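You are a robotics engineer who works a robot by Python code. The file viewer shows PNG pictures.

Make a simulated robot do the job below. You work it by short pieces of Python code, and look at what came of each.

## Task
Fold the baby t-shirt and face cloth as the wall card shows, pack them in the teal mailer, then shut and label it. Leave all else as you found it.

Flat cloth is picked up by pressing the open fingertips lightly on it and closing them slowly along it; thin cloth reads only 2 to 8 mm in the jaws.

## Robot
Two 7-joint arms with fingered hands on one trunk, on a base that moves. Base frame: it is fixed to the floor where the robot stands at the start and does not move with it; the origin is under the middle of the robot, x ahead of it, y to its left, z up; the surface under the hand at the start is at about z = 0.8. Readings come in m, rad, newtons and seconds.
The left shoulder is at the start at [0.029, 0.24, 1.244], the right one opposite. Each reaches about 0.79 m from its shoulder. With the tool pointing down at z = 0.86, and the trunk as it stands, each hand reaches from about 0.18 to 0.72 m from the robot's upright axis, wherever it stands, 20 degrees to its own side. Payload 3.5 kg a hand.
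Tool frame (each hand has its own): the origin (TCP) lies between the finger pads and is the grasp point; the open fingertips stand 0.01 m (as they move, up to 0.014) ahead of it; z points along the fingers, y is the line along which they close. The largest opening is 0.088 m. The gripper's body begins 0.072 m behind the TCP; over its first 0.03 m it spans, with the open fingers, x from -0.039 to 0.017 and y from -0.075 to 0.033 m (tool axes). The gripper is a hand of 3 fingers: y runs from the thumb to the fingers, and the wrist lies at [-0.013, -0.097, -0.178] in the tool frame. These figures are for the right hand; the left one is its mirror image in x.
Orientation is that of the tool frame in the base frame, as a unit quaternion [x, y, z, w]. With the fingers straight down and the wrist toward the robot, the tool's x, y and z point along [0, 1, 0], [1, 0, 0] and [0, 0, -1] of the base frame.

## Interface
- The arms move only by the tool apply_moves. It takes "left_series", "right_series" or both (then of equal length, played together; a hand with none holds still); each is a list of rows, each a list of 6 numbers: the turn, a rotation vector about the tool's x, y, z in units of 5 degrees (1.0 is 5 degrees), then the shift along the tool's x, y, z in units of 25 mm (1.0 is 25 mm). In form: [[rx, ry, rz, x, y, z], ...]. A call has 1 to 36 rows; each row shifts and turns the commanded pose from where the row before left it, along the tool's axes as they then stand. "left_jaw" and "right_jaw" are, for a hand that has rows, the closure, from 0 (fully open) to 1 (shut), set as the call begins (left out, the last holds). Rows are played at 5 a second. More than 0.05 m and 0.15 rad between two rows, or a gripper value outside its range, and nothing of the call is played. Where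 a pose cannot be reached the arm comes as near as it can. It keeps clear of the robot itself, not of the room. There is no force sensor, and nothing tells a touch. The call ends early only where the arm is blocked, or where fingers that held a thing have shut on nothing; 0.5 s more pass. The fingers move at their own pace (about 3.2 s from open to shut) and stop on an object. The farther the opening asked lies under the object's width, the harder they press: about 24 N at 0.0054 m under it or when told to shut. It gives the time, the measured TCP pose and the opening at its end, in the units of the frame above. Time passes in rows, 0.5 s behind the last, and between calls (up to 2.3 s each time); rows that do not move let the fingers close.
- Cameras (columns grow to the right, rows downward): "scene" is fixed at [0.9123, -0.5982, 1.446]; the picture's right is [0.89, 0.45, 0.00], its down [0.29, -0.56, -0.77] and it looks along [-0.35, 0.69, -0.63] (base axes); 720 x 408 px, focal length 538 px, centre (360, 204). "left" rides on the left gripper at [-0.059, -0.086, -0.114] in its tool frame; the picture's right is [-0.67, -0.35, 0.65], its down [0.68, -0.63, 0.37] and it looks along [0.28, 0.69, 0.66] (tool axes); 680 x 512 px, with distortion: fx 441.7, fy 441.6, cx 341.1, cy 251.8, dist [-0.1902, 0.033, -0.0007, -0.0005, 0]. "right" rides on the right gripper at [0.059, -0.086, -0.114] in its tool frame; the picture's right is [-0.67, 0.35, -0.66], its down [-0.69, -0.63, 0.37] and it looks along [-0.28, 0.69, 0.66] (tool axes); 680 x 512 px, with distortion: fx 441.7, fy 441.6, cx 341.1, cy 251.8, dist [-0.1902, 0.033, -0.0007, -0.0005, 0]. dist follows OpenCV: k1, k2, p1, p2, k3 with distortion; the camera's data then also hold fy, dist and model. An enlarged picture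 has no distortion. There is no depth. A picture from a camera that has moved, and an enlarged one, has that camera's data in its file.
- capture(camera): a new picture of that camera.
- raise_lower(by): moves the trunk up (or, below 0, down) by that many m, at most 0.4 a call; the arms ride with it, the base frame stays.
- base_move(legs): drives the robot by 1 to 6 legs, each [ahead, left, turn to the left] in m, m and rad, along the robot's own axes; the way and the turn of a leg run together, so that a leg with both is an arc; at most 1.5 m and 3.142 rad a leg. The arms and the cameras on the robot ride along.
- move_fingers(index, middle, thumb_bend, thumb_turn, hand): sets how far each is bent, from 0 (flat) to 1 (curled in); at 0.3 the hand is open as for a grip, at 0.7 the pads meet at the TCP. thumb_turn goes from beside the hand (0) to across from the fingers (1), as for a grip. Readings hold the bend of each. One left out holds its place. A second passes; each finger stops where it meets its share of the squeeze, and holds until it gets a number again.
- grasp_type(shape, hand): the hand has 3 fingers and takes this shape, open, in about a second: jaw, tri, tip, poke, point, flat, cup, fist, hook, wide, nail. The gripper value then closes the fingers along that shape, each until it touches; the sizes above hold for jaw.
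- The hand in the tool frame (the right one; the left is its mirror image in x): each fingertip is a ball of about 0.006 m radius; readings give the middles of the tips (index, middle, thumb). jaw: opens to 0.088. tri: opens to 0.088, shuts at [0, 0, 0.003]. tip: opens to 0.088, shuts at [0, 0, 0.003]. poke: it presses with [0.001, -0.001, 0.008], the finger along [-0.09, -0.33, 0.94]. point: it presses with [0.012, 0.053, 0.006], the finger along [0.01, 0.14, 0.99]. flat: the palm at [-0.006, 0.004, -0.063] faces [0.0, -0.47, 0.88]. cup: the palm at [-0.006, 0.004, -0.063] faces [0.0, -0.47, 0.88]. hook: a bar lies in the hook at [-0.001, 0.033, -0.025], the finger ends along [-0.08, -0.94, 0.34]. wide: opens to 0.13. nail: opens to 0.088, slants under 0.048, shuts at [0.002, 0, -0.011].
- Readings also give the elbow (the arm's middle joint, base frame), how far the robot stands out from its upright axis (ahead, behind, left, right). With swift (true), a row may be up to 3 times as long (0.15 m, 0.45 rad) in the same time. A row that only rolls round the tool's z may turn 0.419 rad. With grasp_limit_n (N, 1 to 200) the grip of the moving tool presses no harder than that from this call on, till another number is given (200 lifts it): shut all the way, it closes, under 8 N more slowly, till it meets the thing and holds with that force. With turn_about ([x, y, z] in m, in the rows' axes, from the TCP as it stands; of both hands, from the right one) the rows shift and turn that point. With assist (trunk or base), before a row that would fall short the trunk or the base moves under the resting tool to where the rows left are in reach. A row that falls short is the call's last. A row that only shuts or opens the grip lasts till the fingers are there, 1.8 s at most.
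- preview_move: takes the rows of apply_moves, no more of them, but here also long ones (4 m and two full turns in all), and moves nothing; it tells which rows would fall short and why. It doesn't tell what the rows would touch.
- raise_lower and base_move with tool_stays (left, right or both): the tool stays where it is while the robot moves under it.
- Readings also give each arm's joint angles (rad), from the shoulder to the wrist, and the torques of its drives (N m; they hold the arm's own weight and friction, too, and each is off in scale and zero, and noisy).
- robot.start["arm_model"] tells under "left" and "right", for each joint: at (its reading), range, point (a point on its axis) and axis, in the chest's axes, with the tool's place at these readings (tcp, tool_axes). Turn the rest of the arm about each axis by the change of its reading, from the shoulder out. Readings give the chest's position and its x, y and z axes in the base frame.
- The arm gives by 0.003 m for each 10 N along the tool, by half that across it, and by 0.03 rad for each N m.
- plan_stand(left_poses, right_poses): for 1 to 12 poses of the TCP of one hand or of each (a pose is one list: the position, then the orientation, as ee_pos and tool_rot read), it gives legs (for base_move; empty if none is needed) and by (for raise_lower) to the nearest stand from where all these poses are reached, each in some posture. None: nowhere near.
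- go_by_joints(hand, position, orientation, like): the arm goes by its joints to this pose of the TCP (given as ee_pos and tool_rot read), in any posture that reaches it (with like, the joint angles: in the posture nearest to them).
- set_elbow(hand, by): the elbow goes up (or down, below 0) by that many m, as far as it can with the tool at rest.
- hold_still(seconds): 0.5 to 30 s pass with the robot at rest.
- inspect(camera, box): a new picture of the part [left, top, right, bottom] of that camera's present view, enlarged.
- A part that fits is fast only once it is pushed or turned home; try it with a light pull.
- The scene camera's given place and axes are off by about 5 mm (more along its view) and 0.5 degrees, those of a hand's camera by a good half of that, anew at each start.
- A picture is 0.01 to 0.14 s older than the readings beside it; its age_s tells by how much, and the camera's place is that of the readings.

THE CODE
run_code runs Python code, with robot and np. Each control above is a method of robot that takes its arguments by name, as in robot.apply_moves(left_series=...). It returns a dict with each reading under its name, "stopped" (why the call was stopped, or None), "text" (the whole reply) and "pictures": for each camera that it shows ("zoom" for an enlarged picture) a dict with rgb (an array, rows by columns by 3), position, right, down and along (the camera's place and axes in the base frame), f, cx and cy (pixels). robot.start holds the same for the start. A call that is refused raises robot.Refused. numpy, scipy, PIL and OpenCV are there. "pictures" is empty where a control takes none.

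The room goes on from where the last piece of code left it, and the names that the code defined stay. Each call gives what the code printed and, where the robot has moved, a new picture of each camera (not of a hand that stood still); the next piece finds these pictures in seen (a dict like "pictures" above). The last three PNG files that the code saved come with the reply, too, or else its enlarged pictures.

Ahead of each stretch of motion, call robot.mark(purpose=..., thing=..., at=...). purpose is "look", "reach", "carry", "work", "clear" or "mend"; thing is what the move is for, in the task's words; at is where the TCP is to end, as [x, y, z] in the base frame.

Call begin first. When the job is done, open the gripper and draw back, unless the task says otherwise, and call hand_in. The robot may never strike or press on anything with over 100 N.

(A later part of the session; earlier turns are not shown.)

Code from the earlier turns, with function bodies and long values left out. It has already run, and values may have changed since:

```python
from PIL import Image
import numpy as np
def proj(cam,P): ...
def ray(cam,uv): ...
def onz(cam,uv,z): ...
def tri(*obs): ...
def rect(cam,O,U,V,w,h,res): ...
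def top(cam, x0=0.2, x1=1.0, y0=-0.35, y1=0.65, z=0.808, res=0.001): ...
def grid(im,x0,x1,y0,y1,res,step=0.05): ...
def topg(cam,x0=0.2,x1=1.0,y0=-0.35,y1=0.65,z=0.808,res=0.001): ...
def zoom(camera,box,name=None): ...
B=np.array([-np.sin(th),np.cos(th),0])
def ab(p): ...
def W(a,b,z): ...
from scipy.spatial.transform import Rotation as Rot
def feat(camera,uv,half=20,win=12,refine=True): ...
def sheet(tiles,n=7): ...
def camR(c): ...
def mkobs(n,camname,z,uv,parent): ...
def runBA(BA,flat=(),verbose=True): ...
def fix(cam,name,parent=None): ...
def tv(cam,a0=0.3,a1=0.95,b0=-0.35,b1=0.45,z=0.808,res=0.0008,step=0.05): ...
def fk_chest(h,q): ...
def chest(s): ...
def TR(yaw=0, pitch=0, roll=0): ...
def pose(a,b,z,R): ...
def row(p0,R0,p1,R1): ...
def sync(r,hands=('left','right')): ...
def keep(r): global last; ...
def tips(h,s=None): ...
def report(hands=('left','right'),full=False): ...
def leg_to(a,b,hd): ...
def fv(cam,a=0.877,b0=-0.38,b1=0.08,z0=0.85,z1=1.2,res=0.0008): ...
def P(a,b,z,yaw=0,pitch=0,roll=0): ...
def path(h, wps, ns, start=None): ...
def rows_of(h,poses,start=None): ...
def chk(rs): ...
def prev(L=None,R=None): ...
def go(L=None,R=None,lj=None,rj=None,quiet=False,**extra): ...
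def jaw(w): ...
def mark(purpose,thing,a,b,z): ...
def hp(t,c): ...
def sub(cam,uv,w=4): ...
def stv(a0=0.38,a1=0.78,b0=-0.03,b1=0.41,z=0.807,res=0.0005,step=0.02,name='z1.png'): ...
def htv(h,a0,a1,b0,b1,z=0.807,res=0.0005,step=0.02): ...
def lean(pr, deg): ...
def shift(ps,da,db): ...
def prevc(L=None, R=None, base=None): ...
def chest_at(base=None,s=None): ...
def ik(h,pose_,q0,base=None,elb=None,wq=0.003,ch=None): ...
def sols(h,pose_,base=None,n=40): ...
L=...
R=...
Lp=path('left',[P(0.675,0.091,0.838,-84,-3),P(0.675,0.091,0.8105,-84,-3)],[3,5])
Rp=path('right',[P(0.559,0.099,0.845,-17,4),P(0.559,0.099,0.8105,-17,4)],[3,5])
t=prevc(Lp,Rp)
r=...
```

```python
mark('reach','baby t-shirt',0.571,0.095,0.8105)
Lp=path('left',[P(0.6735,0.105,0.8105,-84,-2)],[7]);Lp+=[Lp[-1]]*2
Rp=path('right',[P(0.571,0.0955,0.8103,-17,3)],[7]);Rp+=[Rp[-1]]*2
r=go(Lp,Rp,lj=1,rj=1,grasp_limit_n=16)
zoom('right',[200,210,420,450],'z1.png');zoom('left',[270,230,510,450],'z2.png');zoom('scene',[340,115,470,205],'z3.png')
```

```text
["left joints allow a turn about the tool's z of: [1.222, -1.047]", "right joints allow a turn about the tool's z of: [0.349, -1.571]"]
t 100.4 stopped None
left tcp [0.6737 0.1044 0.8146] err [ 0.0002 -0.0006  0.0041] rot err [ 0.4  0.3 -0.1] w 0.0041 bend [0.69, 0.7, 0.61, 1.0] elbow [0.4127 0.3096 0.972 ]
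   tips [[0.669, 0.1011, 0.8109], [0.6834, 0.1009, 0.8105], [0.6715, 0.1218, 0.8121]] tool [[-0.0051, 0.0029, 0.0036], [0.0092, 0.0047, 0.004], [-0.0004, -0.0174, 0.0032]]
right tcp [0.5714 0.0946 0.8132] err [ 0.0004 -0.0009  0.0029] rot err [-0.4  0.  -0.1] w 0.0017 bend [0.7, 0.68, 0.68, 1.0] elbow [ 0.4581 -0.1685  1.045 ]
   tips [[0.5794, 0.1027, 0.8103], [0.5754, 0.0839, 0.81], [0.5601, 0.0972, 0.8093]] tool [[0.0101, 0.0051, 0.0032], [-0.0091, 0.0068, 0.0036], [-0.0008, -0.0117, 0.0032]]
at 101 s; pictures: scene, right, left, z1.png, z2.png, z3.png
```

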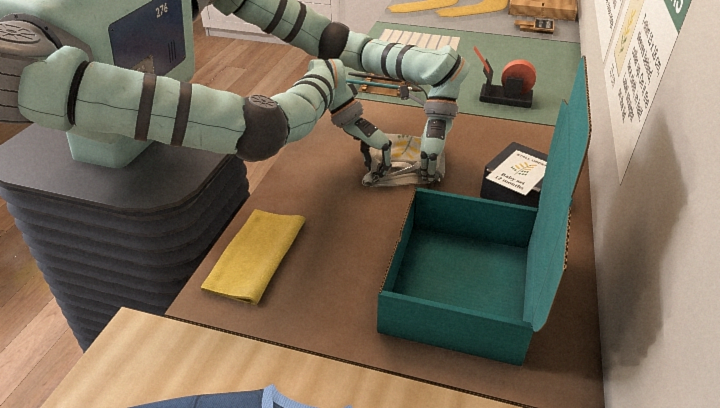

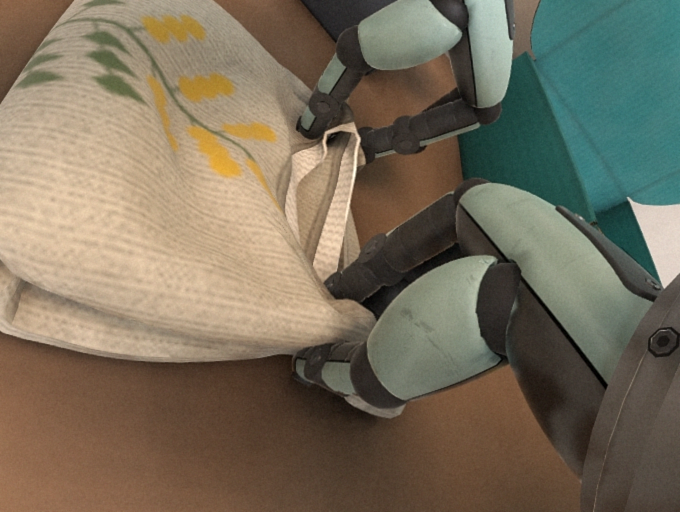

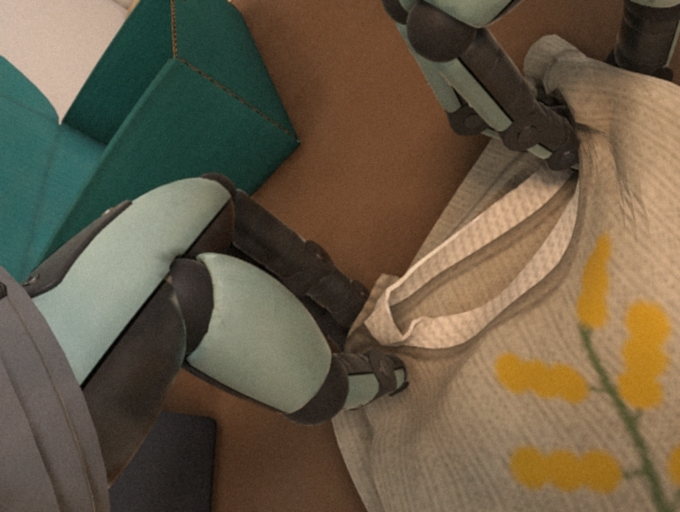

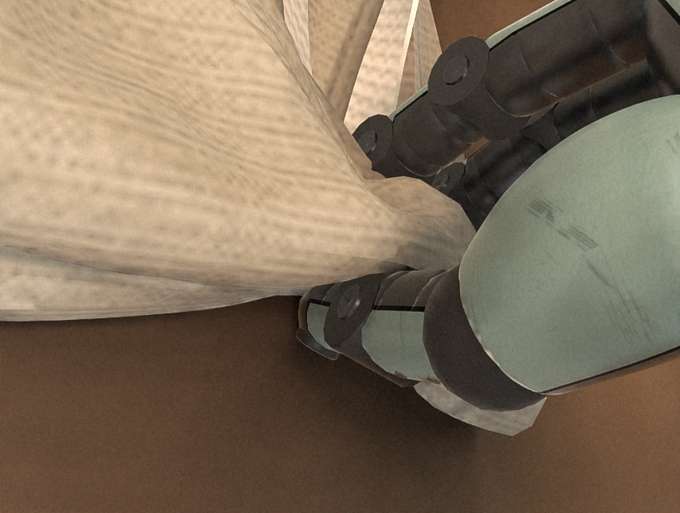

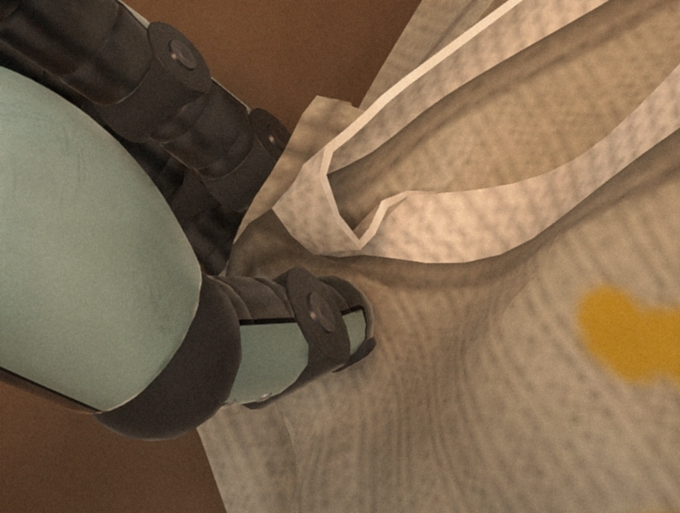

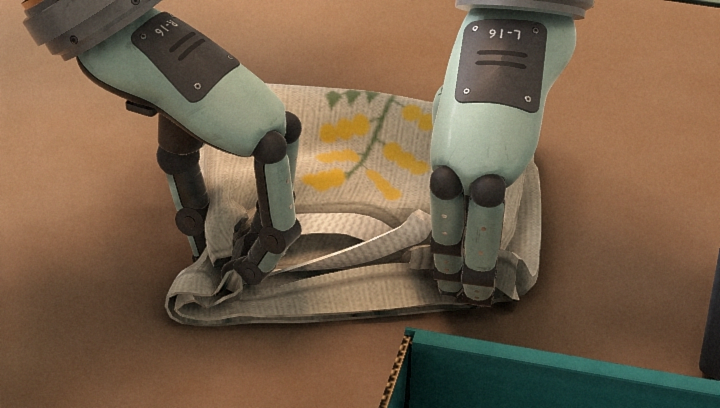

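```python
def pair(ca,cb,z,phi,pit=0,sep=0.108,dyl=0,dyr=0):
    an=np.radians(8.7+phi);d=np.array([np.cos(an),np.sin(an)])*sep/2
    Rl=TR(-84+phi*72/84+dyl,-2*(1-phi/84)+pit);Rr=TR(-17+phi*62/84+dyr,3*(1-phi/84)+pit)
    pl=W(ca+d[0],cb+d[1],z)+Rl[:,1]*0.007;pr=W(ca-d[0],cb-d[1],z)+Rr[:,1]*0.003
    return (pl,Rl),(pr,Rr)
def pp(ws,ns): return path('left',[w[0] for w in ws],ns),path('right',[w[1] for w in ws],ns)
ws=[pair(0.622,0.108,0.87,2),pair(0.626,0.085,0.96,12),pair(0.635,0.04,1.02,28,3)]
Lp,Rp=pp(ws,[4,4,5])
rest=[pair(0.67,-0.06,1.055,58,8),pair(0.715,-0.148,1.05,84,12),pair(0.71,-0.148,0.95,84,12),pair(0.815,-0.148,0.835,84,12)]
t=prevc(Lp+[w[0] for w in rest],Rp+[w[1] for w in rest])
if 'every row' in t:
    mark('carry','baby t-shirt',*ab(Rp[-1][0]))
    r=go(Lp,Rp);report(full=True)
    zoom('scene',[300,20,520,200],'z3.png')
```

```text
None every row is in reach
["left joints allow a turn about the tool's z of: [1.222, -2.618]", "right joints allow a turn about the tool's z of: [0.873, -2.793]"]
t 104.5 stopped None
left tcp [0.6819 0.0656 1.0212] err [ 0.0001 -0.0006  0.001 ] rot err [-0.1 -0.1  0.2] w 0.0 bend [0.71, 0.71, 0.62, 1.0] elbow [0.4499 0.3353 1.07  ]
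   tips [[0.6772, 0.0644, 1.0183], [0.6917, 0.07, 1.0171], [0.6753, 0.0812, 1.0177]] tool [[-0.0047, -0.0014, 0.0029], [0.0107, 0.0009, 0.0041], [0.002, -0.017, 0.003]]
right tcp [0.5941 0.0078 1.0207] err [-0.0006 -0.0001  0.0004] rot err [ 0.  -0.  -0.1] w 0.0019 bend [0.69, 0.68, 0.68, 1.0] elbow [ 0.5074 -0.2986  1.199 ]
   tips [[0.6015, 0.0086, 1.0184], [0.6015, 0.0012, 1.017], [0.5841, 0.0062, 1.0167]] tool [[0.0003, 0.0072, 0.0029], [-0.0071, 0.0066, 0.0043], [-0.0009, -0.0104, 0.0031]]
t 104.5 stopped None
left tcp [0.6819 0.0656 1.0212] err [ 0.0001 -0.0006  0.001 ] rot err [-0.1 -0.1  0.2] w 0.0 bend [0.71, 0.71, 0.62, 1.0] elbow [0.4499 0.3353 1.07  ]
   tips [[0.6772, 0.0644, 1.0183], [0.6917, 0.07, 1.0171], [0.6753, 0.0812, 1.0177]] tool [[-0.0047, -0.0014, 0.0029], [0.0107, 0.0009, 0.0041], [0.002, -0.017, 0.003]]
   q [1.147, 0.833, -0.508, 1.677, 1.906, -1.679, 0.339] tau [12.78, 4.73, 5.87, 0.86, -0.14, 0.3, 0.03]
right tcp [0.5941 0.0078 1.0207] err [-0.0006 -0.0001  0.0004] rot err [ 0.  -0.  -0.1] w 0.0019 bend [0.69, 0.68, 0.68, 1.0] elbow [ 0.5074 -0.2986  1.199 ]
   tips [[0.6015, 0.0086, 1.0184], [0.6015, 0.0012, 1.017], [0.5841, 0.0062, 1.0167]] tool [[0.0003, 0.0072, 0.0029], [-0.0071, 0.0066, 0.0043], [-0.0009, -0.0104, 0.0031]]
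   q [1.805, 0.483, -1.288, 1.883, 1.628, -2.002, 2.36] tau [12.74, 3.44, 5.65, -1.08, -0.23, -0.26, 0.05]
base [ 0.1294 -0.0635  0.    ] 10.3705360918679 chest [ 0.1501 -0.061   1.1435] [[0.9728, 0.1774, -0.1487], [-0.1795, 0.9838, -0.0006], [0.1462, 0.0273, 0.9889]] [0.58, 0.26, 0.48, 0.31] [-0.221, 0.234]
at 105 s; pictures: scene, right, left, z3.png
```

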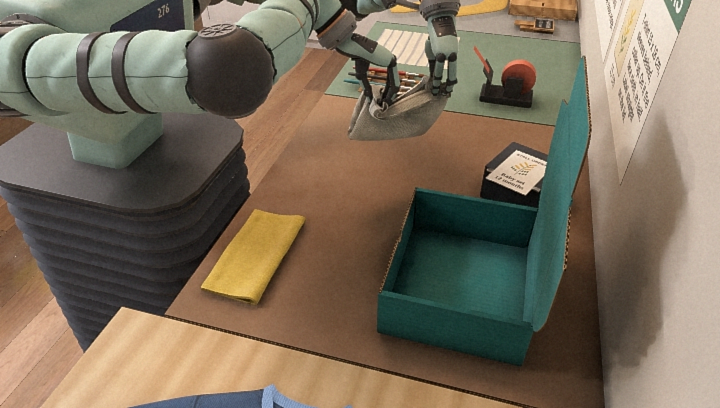

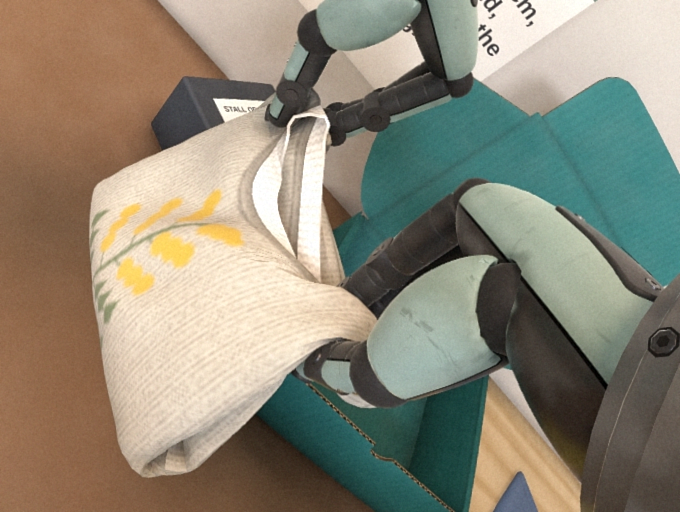

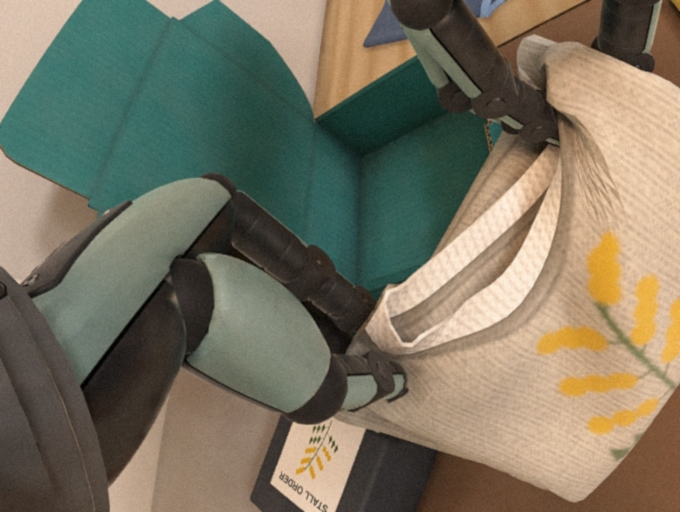

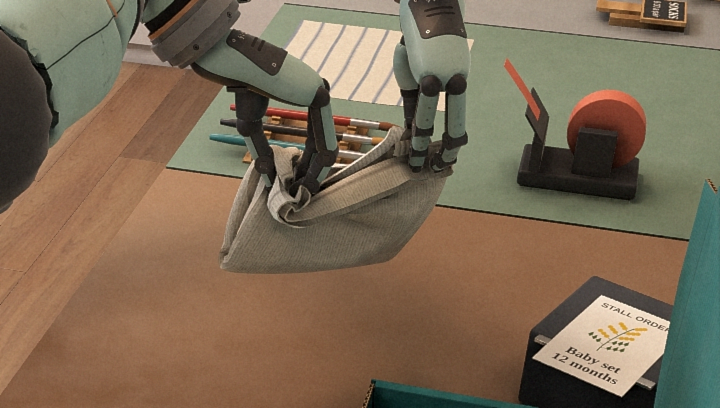

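```python
Zp=fix(zoom('scene',[300,20,520,200]),'scene');l,r_=fix(seen['left'],'left'),fix(seen['right'],'right')
for obs in [((r_,(143,476)),(Zp,(222,268))),((l,(580,500)),(r_,(95,185)))]:
    p,e=tri(*obs);print(ab(p),e)
    d=ab(p)-np.array([0.635,0.04,1.02]);an=np.radians(8.7+28);print('across',d[0]*np.cos(an)+d[1]*np.sin(an),'behind',-d[0]*np.sin(an)+d[1]*np.cos(an),'down',-d[2])
```

```text
[0.5402 0.0099 0.9363] [0.0009, 0.0009]
across -0.09401772361161066 behind 0.03249950691790779 down 0.08371195809331611
[0.6404 0.1249 0.917 ] [0.0002, 0.0002]
across 0.055068659576394424 behind 0.06484450812929315 down 0.10295926496801311
at 105 s; pictures: 295_zoom.png
```

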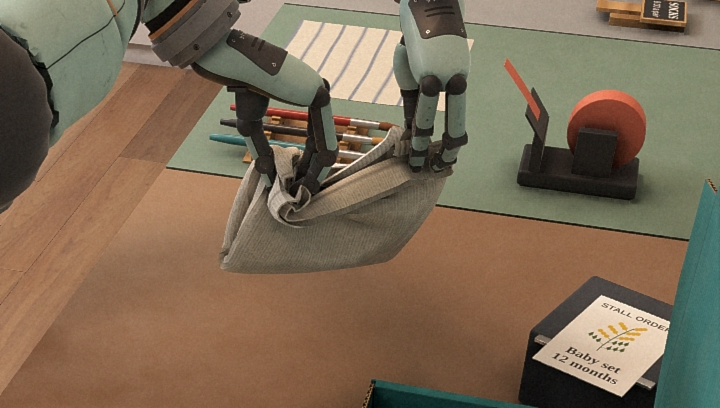

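```python
ws=[pair(0.68,-0.06,1.03,56,5),pair(0.745,-0.138,1.028,80,7),pair(0.757,-0.143,0.985,84,7)]
Lp,Rp=pp(ws,[6,6,4])
rest=[pair(0.755,-0.143,0.905,84,7),pair(0.815,-0.143,0.835,84,11)]
t=prevc(Lp+[w[0] for w in rest],Rp+[w[1] for w in rest])
if 'every row' in t:
    mark('carry','baby t-shirt',*ab(Rp[-1][0]))
    r=go(Lp,Rp);report(full=True)
    Zp=fix(zoom('scene',[350,100,610,340],'z3.png'),'scene')
```

```text
None every row is in reach
["left joints allow a turn about the tool's z of: [1.571, -1.222]", "right joints allow a turn about the tool's z of: [1.745, -1.222]"]
t 108.3 stopped None
left tcp [ 0.7617 -0.0922  0.9858] err [ 0.0004 -0.0017 -0.0001] rot err [0.  0.1 0.1] w 0.0 bend [0.71, 0.71, 0.62, 1.0] elbow [0.5015 0.1845 1.082 ]
   tips [[0.7597, -0.0965, 0.9832], [0.7649, -0.0816, 0.9814], [0.7457, -0.0844, 0.9806]] tool [[-0.0046, -0.0013, 0.0025], [0.011, 0.0004, 0.0045], [0.0043, -0.0178, 0.0031]]
right tcp [ 0.761  -0.1963  0.9868] err [-0.0007 -0.0015  0.0014] rot err [0. 0. 0.] w 0.0014 bend [0.68, 0.7, 0.69, 1.0] elbow [ 0.4576 -0.4592  1.101 ]
   tips [[0.7662, -0.189, 0.9853], [0.7717, -0.1981, 0.9838], [0.7532, -0.1999, 0.9824]] tool [[0.0014, 0.0086, 0.0026], [-0.0089, 0.0059, 0.0037], [0.0029, -0.0085, 0.0034]]
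t 108.3 stopped None
left tcp [ 0.7617 -0.0922  0.9858] err [ 0.0004 -0.0017 -0.0001] rot err [0.  0.1 0.1] w 0.0 bend [0.71, 0.71, 0.62, 1.0] elbow [0.5015 0.1845 1.082 ]
   tips [[0.7597, -0.0965, 0.9832], [0.7649, -0.0816, 0.9814], [0.7457, -0.0844, 0.9806]] tool [[-0.0046, -0.0013, 0.0025], [0.011, 0.0004, 0.0045], [0.0043, -0.0178, 0.0031]]
   q [1.414, 0.382, -0.867, 1.361, 1.105, -1.637, 1.381] tau [14.57, 3.36, 5.49, 1.24, -0.42, -0.16, 0.03]
right tcp [ 0.761  -0.1963  0.9868] err [-0.0007 -0.0015  0.0014] rot err [0. 0. 0.] w 0.0014 bend [0.68, 0.7, 0.69, 1.0] elbow [ 0.4576 -0.4592  1.101 ]
   tips [[0.7662, -0.189, 0.9853], [0.7717, -0.1981, 0.9838], [0.7532, -0.1999, 0.9824]] tool [[0.0014, 0.0086, 0.0026], [-0.0089, 0.0059, 0.0037], [0.0029, -0.0085, 0.0034]]
   q [1.271, 0.89, -0.826, 1.461, 1.707, -1.192, 0.288] tau [13.19, 6.18, 5.54, -0.01, -0.2, 0.18, -0.01]
base [ 0.1294 -0.0635  0.    ] 10.3705360918679 chest [ 0.1508 -0.0626  1.1433] [[0.9727, 0.1775, -0.1493], [-0.1794, 0.9838, 0.0008], [0.1471, 0.026, 0.9888]] [0.67, 0.26, 0.32, 0.47] [-0.221, 0.234]
at 108 s; pictures: scene, right, left, z3.png
```

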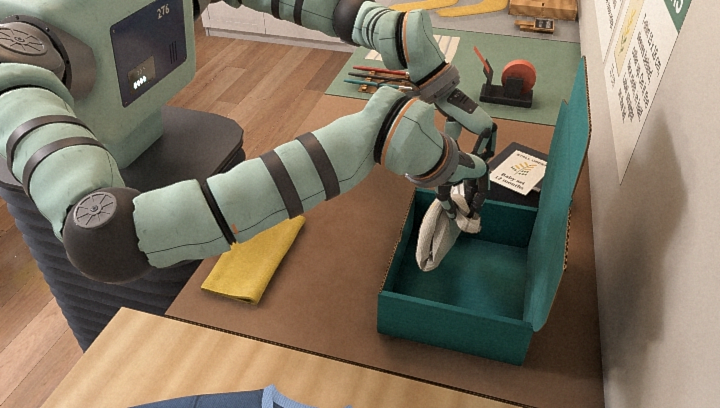

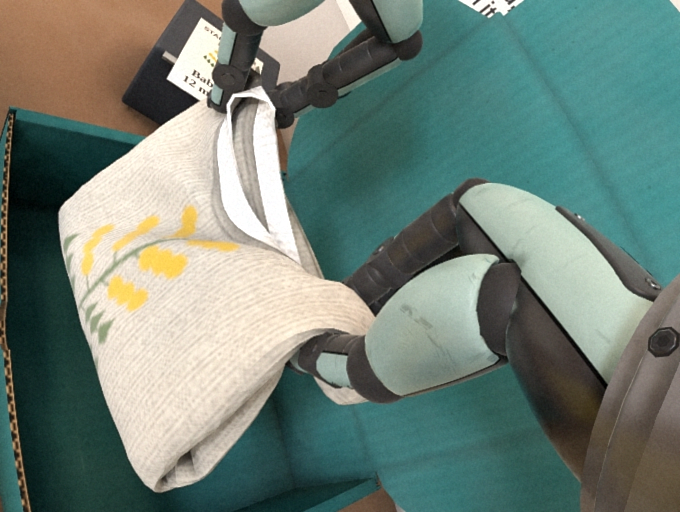

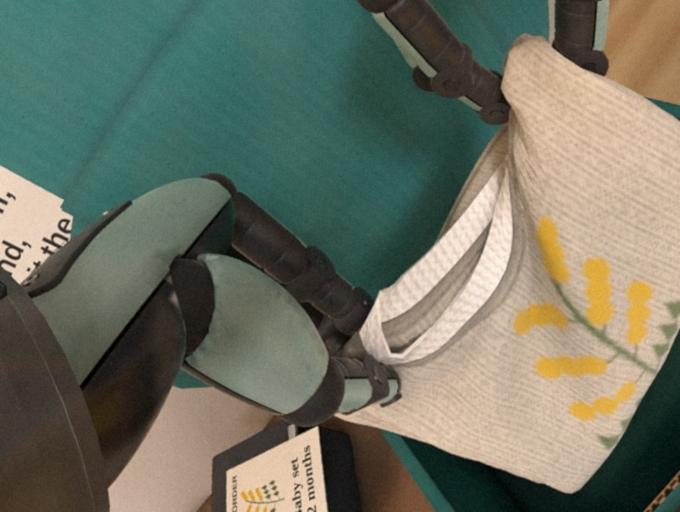

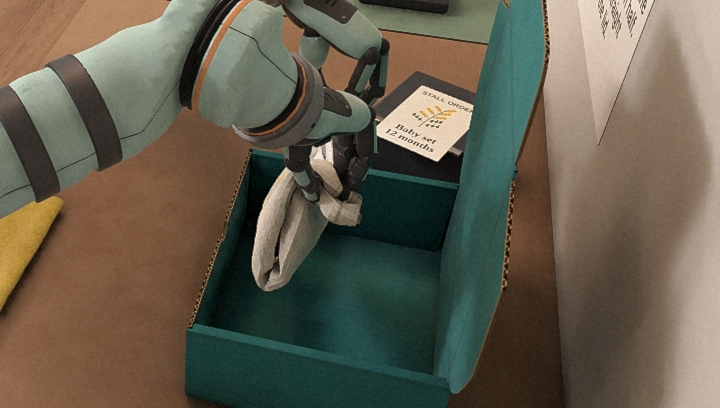

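```python
l,r_=fix(seen['left'],'left'),fix(seen['right'],'right')
for obs in [((r_,(157,490)),(Zp,(266,289))),((l,(570,492)),(r_,(60,208))),((l,(608,442)),(r_,(68,242))),((r_,(362,400)),(Zp,(355,222)))]:
    p,e=tri(*obs);print(ab(p),e)
```

```text
[ 0.7253 -0.2357  0.9055] [0.0015, 0.0015]
[ 0.7062 -0.0836  0.8691] [0.0005, 0.0005]
[ 0.7048 -0.1139  0.8863] [0.0001, 0.0001]
[ 0.7841 -0.2205  0.9781] [0.0033, 0.0033]
at 108 s; pictures: none, as the robot has not moved
```

```python
ws=[pair(0.748,-0.142,0.918,84,7),pair(0.778,-0.141,0.872,85,9,dyr=-4),pair(0.810,-0.141,0.833,86,10,dyr=-8)]
Lp,Rp=pp(ws,[5,4,5])
t=prevc(Lp,Rp)
if 'every row' in t:
    mark('carry','baby t-shirt',*ab(Rp[-1][0]))
    r=go(Lp,Rp);report(full=True)
    Zp=fix(zoom('scene',[350,150,580,360],'z3.png'),'scene')
```

```text
None every row is in reach
["left joints allow a turn about the tool's z of: [0.524, -0.698]", "right joints allow a turn about the tool's z of: [1.571, -0.524]"]
t 112.6 stopped None
left tcp [ 0.8132 -0.0882  0.8349] err [0.0009 0.0003 0.0007] rot err [0.1 0.2 0.4] w 0.0 bend [0.71, 0.71, 0.62, 1.0] elbow [0.4825 0.1473 1.03  ]
   tips [[0.8116, -0.0925, 0.8322], [0.8164, -0.0775, 0.8306], [0.7973, -0.0808, 0.8288]] tool [[-0.0046, -0.0013, 0.0025], [0.011, 0.0004, 0.0045], [0.0043, -0.0178, 0.0031]]
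right tcp [ 0.8168 -0.1938  0.8353] err [ 0.0001 -0.0009  0.0018] rot err [-0.  -0.1 -0.1] w 0.0014 bend [0.68, 0.7, 0.69, 1.0] elbow [ 0.4622 -0.401   1.025 ]
   tips [[0.8229, -0.1872, 0.8342], [0.8274, -0.1968, 0.8327], [0.8089, -0.1964, 0.8305]] tool [[0.0014, 0.0086, 0.0026], [-0.0089, 0.0059, 0.0037], [0.0029, -0.0085, 0.0034]]
t 112.6 stopped None
left tcp [ 0.8132 -0.0882  0.8349] err [0.0009 0.0003 0.0007] rot err [0.1 0.2 0.4] w 0.0 bend [0.71, 0.71, 0.62, 1.0] elbow [0.4825 0.1473 1.03  ]
   tips [[0.8116, -0.0925, 0.8322], [0.8164, -0.0775, 0.8306], [0.7973, -0.0808, 0.8288]] tool [[-0.0046, -0.0013, 0.0025], [0.011, 0.0004, 0.0045], [0.0043, -0.0178, 0.0031]]
   q [1.292, 0.218, -1.005, 0.908, 0.726, -1.065, 1.199] tau [14.38, 2.97, 4.04, 1.06, -0.4, -0.16, 0.02]
right tcp [ 0.8168 -0.1938  0.8353] err [ 0.0001 -0.0009  0.0018] rot err [-0.  -0.1 -0.1] w 0.0014 bend [0.68, 0.7, 0.69, 1.0] elbow [ 0.4622 -0.401   1.025 ]
   tips [[0.8229, -0.1872, 0.8342], [0.8274, -0.1968, 0.8327], [0.8089, -0.1964, 0.8305]] tool [[0.0014, 0.0086, 0.0026], [-0.0089, 0.0059, 0.0037], [0.0029, -0.0085, 0.0034]]
   q [1.122, 0.613, -0.838, 1.035, 1.47, -0.833, -0.019] tau [14.74, 6.87, 4.6, 1.36, -0.18, 0.21, 0.05]
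base [ 0.1294 -0.0635  0.    ] 10.3705360918679 chest [ 0.1507 -0.0626  1.1433] [[0.9727, 0.1775, -0.1493], [-0.1794, 0.9838, 0.0008], [0.147, 0.0261, 0.9888]] [0.72, 0.26, 0.3, 0.42] [-0.221, 0.234]
at 113 s; pictures: scene, right, left, z3.png
```

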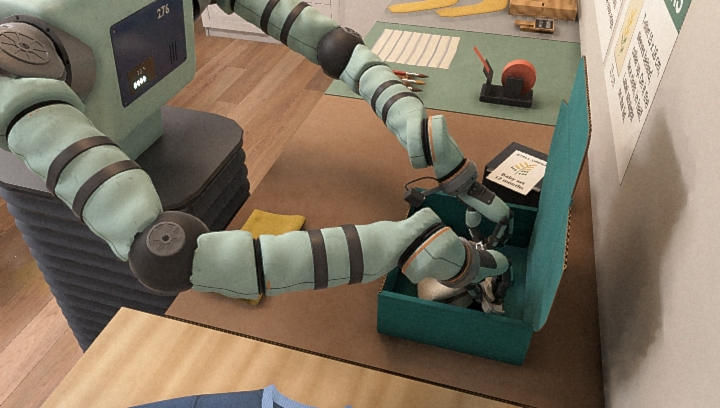

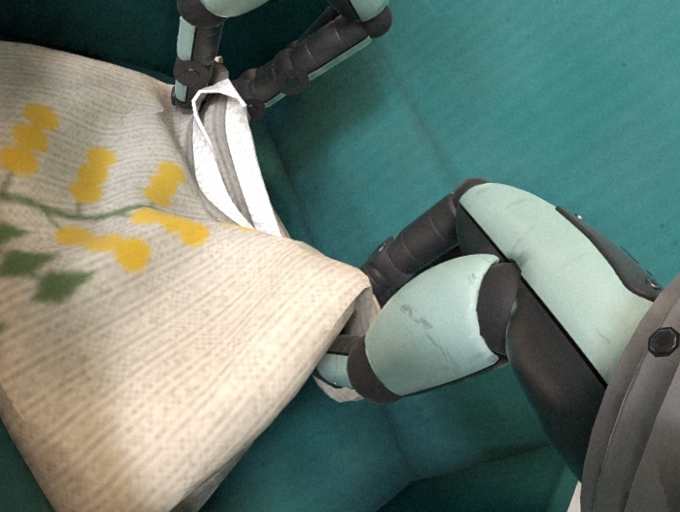

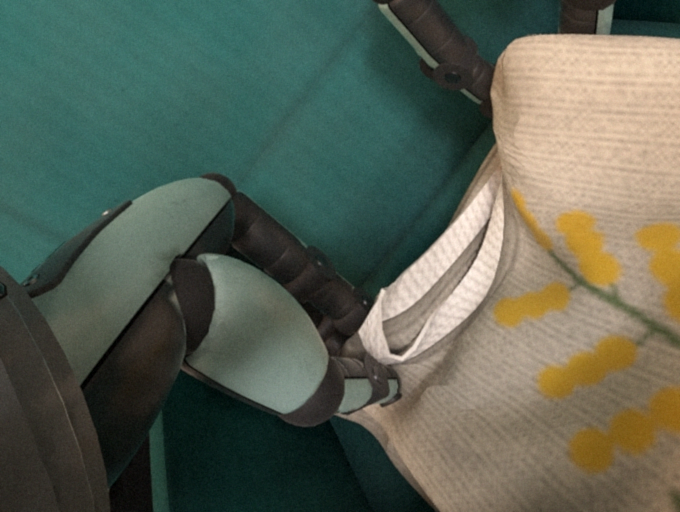

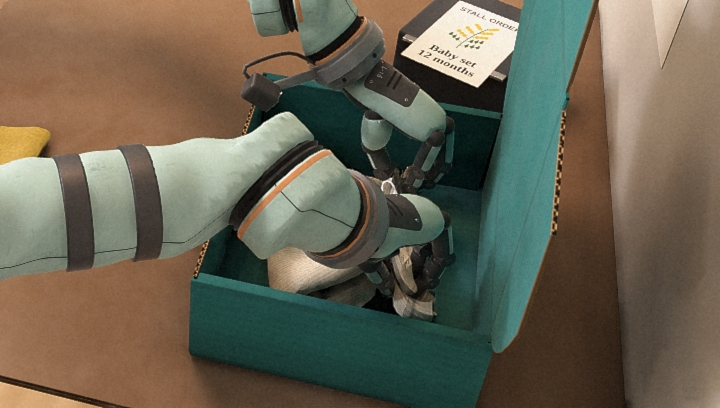

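```python
l,r_=fix(seen['left'],'left'),fix(seen['right'],'right')
for z in (0.81,0.825,0.84): print(z,ab(onz(Zp,(268,262),z)),ab(onz(Zp,(275,290),z)),ab(onz(Zp,(436,318),z)),ab(onz(r_,(55,510),z)),ab(onz(r_,(0,395),z)))
print(ab(tri((r_,(360,272)),(l,(515,42)))[0]),ab(tri((r_,(38,108)),(l,(592,465)))[0]),ab(tri((r_,(198,240)),(l,(515,195)))[0]))
Image.fromarray(np.hstack([htv('left',0.66,0.9,-0.28,-0.03,0.825,0.0005),htv('right',0.66,0.9,-0.28,-0.03,0.825,0.0005)])).save('z2.png')
zoom('scene',[400,240,540,330],'z1.png')
```

```text
0.81 [ 0.7114 -0.1774  0.81  ] [ 0.7227 -0.2048  0.81  ] [ 0.8467 -0.197   0.81  ] [ 0.7234 -0.2189  0.81  ] [ 0.7172 -0.1877  0.81  ]
0.825 [ 0.7131 -0.191   0.825 ] [ 0.7242 -0.2177  0.825 ] [ 0.8453 -0.2101  0.825 ] [ 0.7199 -0.2183  0.825 ] [ 0.7145 -0.1908  0.825 ]
0.84 [ 0.7149 -0.2047  0.84  ] [ 0.7257 -0.2307  0.84  ] [ 0.8439 -0.2233  0.84  ] [ 0.7164 -0.2178  0.84  ] [ 0.7117 -0.1939  0.84  ]
[ 0.7985 -0.186   0.8716] [ 0.7299 -0.1135  0.8354] [ 0.7816 -0.1549  0.8413]
at 113 s; pictures: z2.png, z1.png
```

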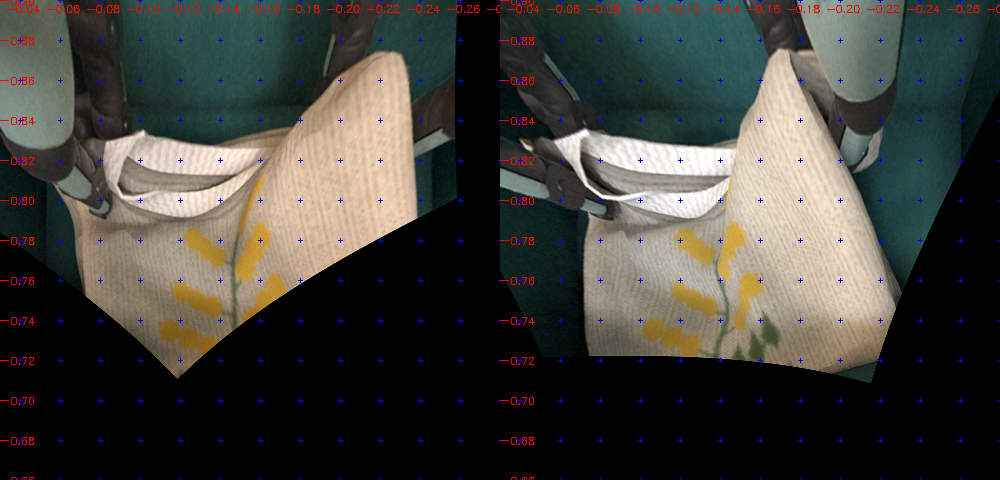

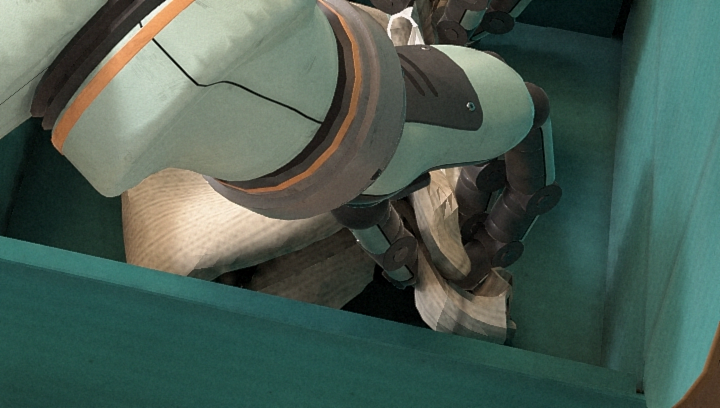

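```python
def fl(pr,deg): return (pr[0],Rot.from_rotvec(-B*np.radians(deg)).as_matrix()@pr[1])  # lean about b: fingers point forward
Lp=path('left',[P(0.785,-0.088,0.895,-10,6),P(0.738,-0.088,0.932,-8,4),P(0.734,-0.088,0.915,-8,4),P(0.775,-0.088,0.885,-8,6),P(0.805,-0.088,0.858,-8,8),P(0.822,-0.088,0.836,-8,10)],[4,4,2,4,3,3])
Rp=path('right',[fl(P(0.782,-0.195,0.89,48),8),fl(P(0.725,-0.196,0.918,58),6),fl(P(0.722,-0.196,0.897,60),6),fl(P(0.772,-0.196,0.88,60),8),fl(P(0.808,-0.196,0.86,60),11),fl(P(0.829,-0.196,0.842,60),14)],[4,4,2,4,3,3])
t=prevc(Lp,Rp)
if 'every row' in t:
    mark('mend','baby t-shirt',*ab(Rp[-1][0]))
    r=go(Lp,Rp);report(full=True)
    Zp=fix(zoom('scene',[350,150,580,360],'z3.png'),'scene')
    zoom('scene',[390,240,540,330],'z1.png')
```

```text
None every row is in reach
["left joints allow a turn about the tool's z of: [0.524, -0.524]", "right joints allow a turn about the tool's z of: [1.396, -0.349]"]
t 117.2 stopped None
left tcp [ 0.8228 -0.0878  0.8365] err [0.0008 0.0002 0.0005] rot err [-0.1  0.2 -0.1] w 0.0 bend [0.71, 0.71, 0.62, 1.0] elbow [0.4829 0.133  1.036 ]
   tips [[0.8213, -0.0922, 0.8338], [0.8255, -0.077, 0.8322], [0.8065, -0.0812, 0.8303]] tool [[-0.0046, -0.0013, 0.0025], [0.011, 0.0004, 0.0045], [0.0043, -0.0178, 0.0031]]
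right tcp [ 0.8288 -0.1964  0.8443] err [-0.0002 -0.0004  0.0023] rot err [-0.2 -0.2  0.3] w 0.0012 bend [0.67, 0.7, 0.69, 1.0] elbow [ 0.4734 -0.3787  1.035 ]
   tips [[0.8329, -0.189, 0.8413], [0.84, -0.1958, 0.8433], [0.8223, -0.2013, 0.8394]] tool [[0.0009, 0.0081, 0.004], [-0.0089, 0.0059, 0.0037], [0.004, -0.008, 0.0031]]
t 117.2 stopped None
left tcp [ 0.8228 -0.0878  0.8365] err [0.0008 0.0002 0.0005] rot err [-0.1  0.2 -0.1] w 0.0 bend [0.71, 0.71, 0.62, 1.0] elbow [0.4829 0.133  1.036 ]
   tips [[0.8213, -0.0922, 0.8338], [0.8255, -0.077, 0.8322], [0.8065, -0.0812, 0.8303]] tool [[-0.0046, -0.0013, 0.0025], [0.011, 0.0004, 0.0045], [0.0043, -0.0178, 0.0031]]
   q [1.319, 0.176, -1.002, 0.813, 0.709, -1.051, 1.22] tau [14.79, 2.85, 3.39, 0.68, -0.46, -0.21, 0.05]
right tcp [ 0.8288 -0.1964  0.8443] err [-0.0002 -0.0004  0.0023] rot err [-0.2 -0.2  0.3] w 0.0012 bend [0.67, 0.7, 0.69, 1.0] elbow [ 0.4734 -0.3787  1.035 ]
   tips [[0.8329, -0.189, 0.8413], [0.84, -0.1958, 0.8433], [0.8223, -0.2013, 0.8394]] tool [[0.0009, 0.0081, 0.004], [-0.0089, 0.0059, 0.0037], [0.004, -0.008, 0.0031]]
   q [1.178, 0.548, -0.77, 0.867, 1.679, -0.956, -0.607] tau [15.23, 7.04, 4.2, 1.55, -0.2, 0.35, 0.05]
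base [ 0.1294 -0.0635  0.    ] 10.3705360918679 chest [ 0.1503 -0.0625  1.1443] [[0.9729, 0.1776, -0.1481], [-0.1794, 0.9838, 0.0007], [0.1459, 0.0259, 0.989]] [0.72, 0.26, 0.3, 0.39] [-0.221, 0.234]
at 117 s; pictures: scene, right, left, z3.png, z1.png
```

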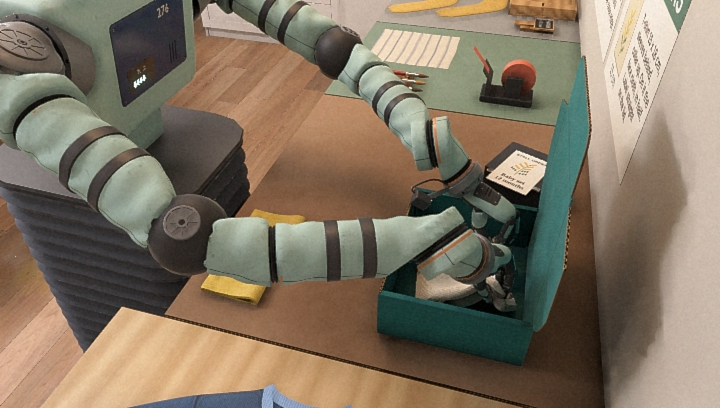

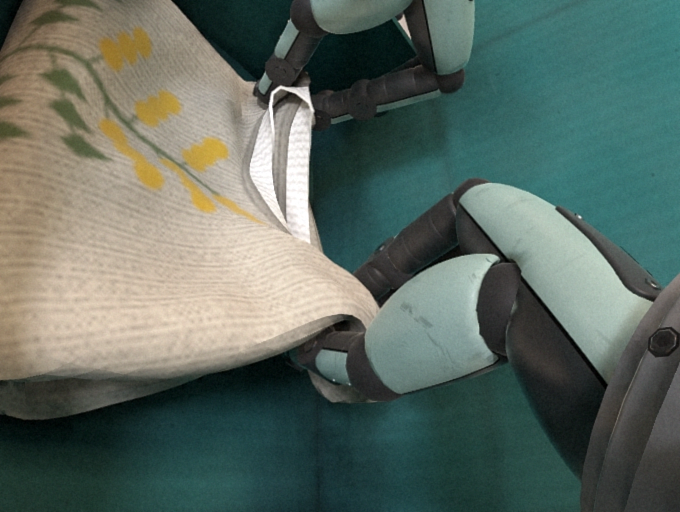

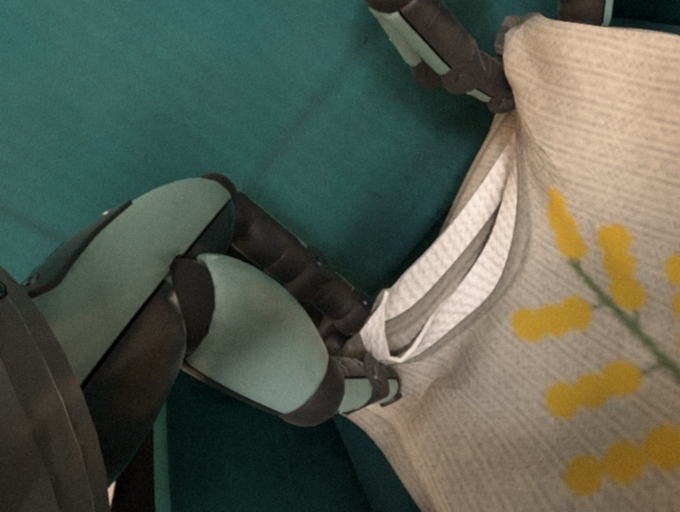

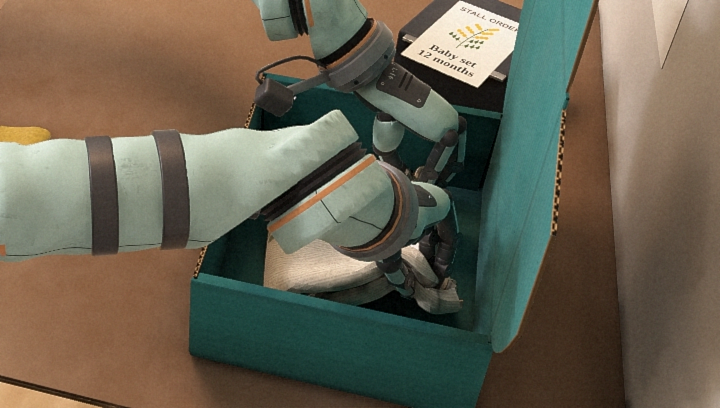

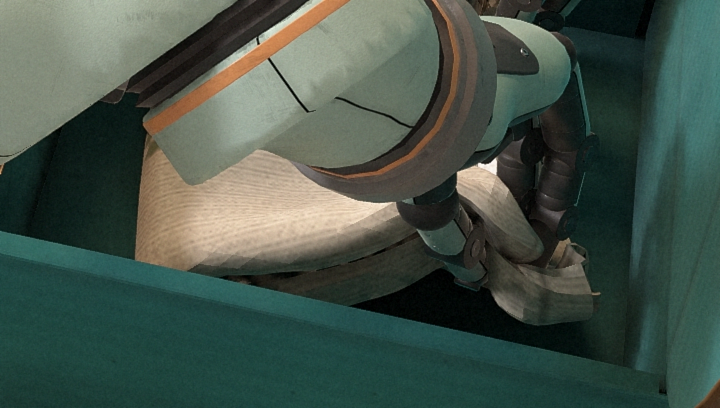

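```python
Lp=path('left',[P(0.809,-0.088,0.827,-8,10)],[5])
Rp=path('right',[fl(P(0.817,-0.197,0.834,52),13)],[5])
mark('carry','baby t-shirt',*ab(Rp[-1][0]))
t=prevc(Lp,Rp)
if 'every row' in t:
    r=go(Lp,Rp,quiet=True)
    zoom('scene',[390,240,540,330],'z1.png')
    Lp=path('left',[P(0.817,-0.089,0.829,-8,10),P(0.818,-0.088,0.865,-8,10),P(0.77,-0.085,0.935,-10,6)],[6,3,4])
    Rp=path('right',[fl(P(0.817,-0.199,0.838,48),13),fl(P(0.817,-0.206,0.875,44),12),fl(P(0.77,-0.225,0.935,28),6)],[6,3,4])
    t=prevc(Lp,Rp)
    if 'every row' in t:
        mark('clear','baby t-shirt',*ab(Rp[-1][0]))
        r=go(Lp,Rp,lj=jaw(0.036),rj=jaw(0.036))
        Zp=fix(zoom('scene',[350,150,580,360],'z3.png'),'scene')
        Image.fromarray(np.hstack([htv('left',0.66,0.9,-0.28,-0.03,0.825,0.0005),htv('right',0.66,0.9,-0.28,-0.03,0.825,0.0005)])).save('z2.png')
```

```text
None every row is in reach
["left joints allow a turn about the tool's z of: [0.524, -0.698]", "right joints allow a turn about the tool's z of: [1.222, -0.524]"]
None every row is in reach
["left joints allow a turn about the tool's z of: [1.396, -1.222]", "right joints allow a turn about the tool's z of: [1.745, -1.396]"]
t 121.7 stopped None
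left tcp [ 0.7707 -0.0842  0.9358] err [0.0007 0.0008 0.0008] rot err [-0.1  0.2  0.1] w 0.036 bend [0.53, 0.54, 0.53, 1.0] elbow [0.4953 0.1836 1.06  ]
   tips [[0.7936, -0.0928, 0.9345], [0.796, -0.0799, 0.9351], [0.7467, -0.0809, 0.9316]] tool [[-0.0045, 0.0238, 0.0038], [0.0087, 0.024, 0.0033], [-0.001, -0.0245, 0.0016]]
right tcp [ 0.7694 -0.2262  0.9365] err [-0.0006 -0.0012  0.0015] rot err [-0.2 -0.1 -0.1] w 0.0365 bend [0.54, 0.54, 0.53, 1.0] elbow [ 0.4473 -0.4654  1.077 ]
   tips [[0.7886, -0.2095, 0.9352], [0.7957, -0.2238, 0.9365], [0.7479, -0.2381, 0.9315]] tool [[0.0058, 0.0246, 0.0034], [-0.0102, 0.0242, 0.0029], [-0.0002, -0.0249, 0.0026]]
at 122 s; pictures: scene, right, left, z1.png, z3.png, z2.png
```

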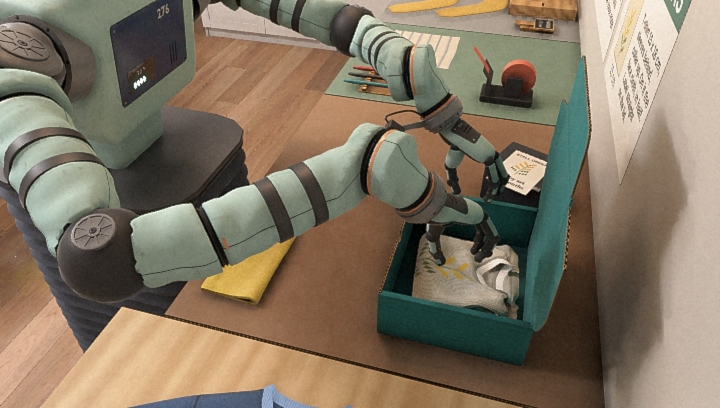

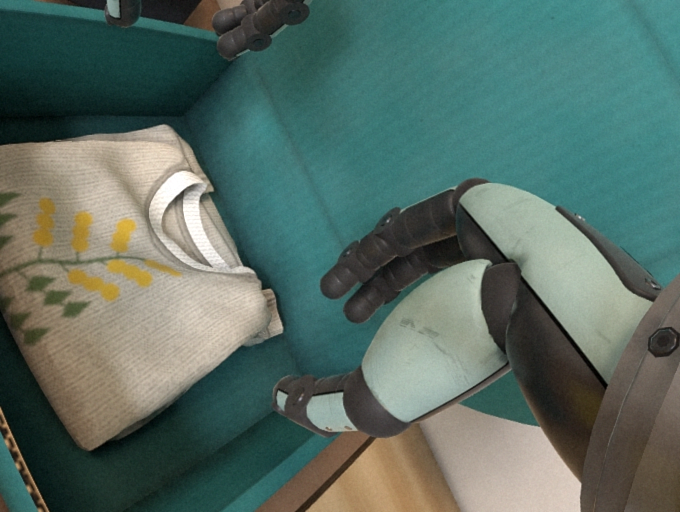

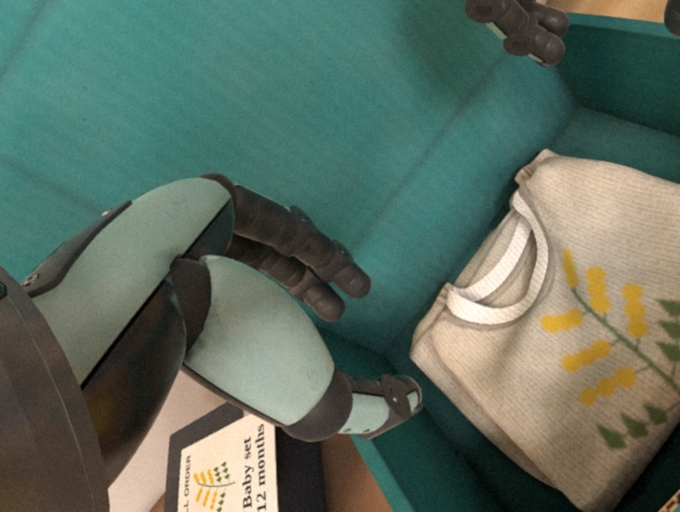

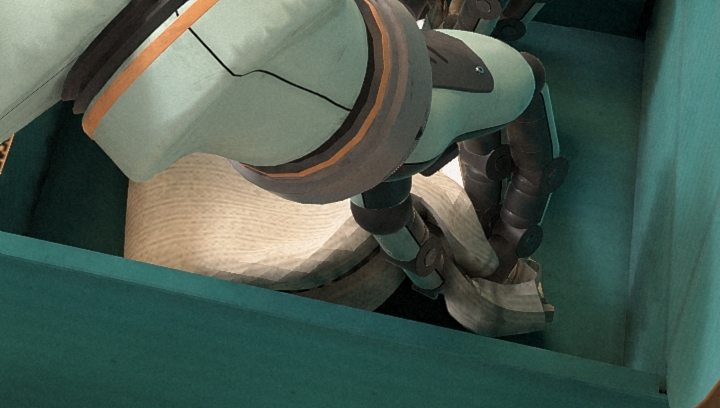

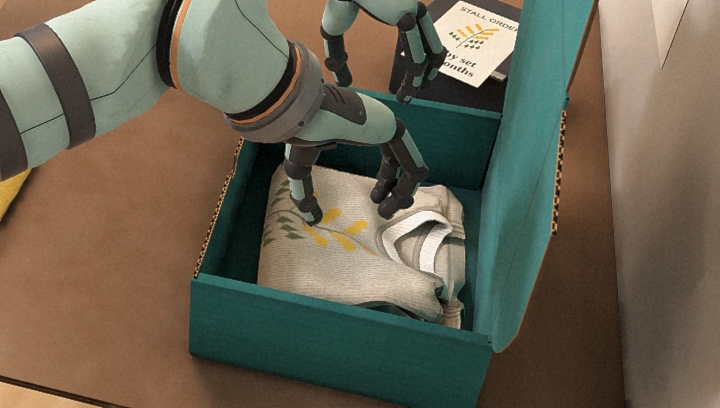

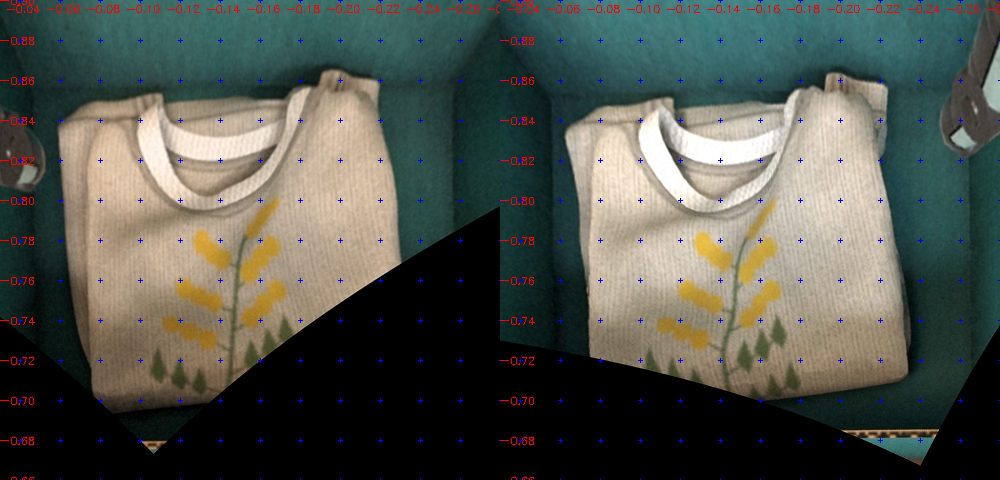

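```python
l,r_=fix(seen['left'],'left'),fix(seen['right'],'right')
Zl=fix(zoom('left',[390,120,680,512],'z1.png'),'left');Zr=fix(zoom('right',[0,100,320,470],'z2.png'),'right');Zs=fix(zoom('scene',[400,225,540,325],'z3.png'),'scene')
```

```text
at 122 s; pictures: z1.png, z2.png, z3.png
```

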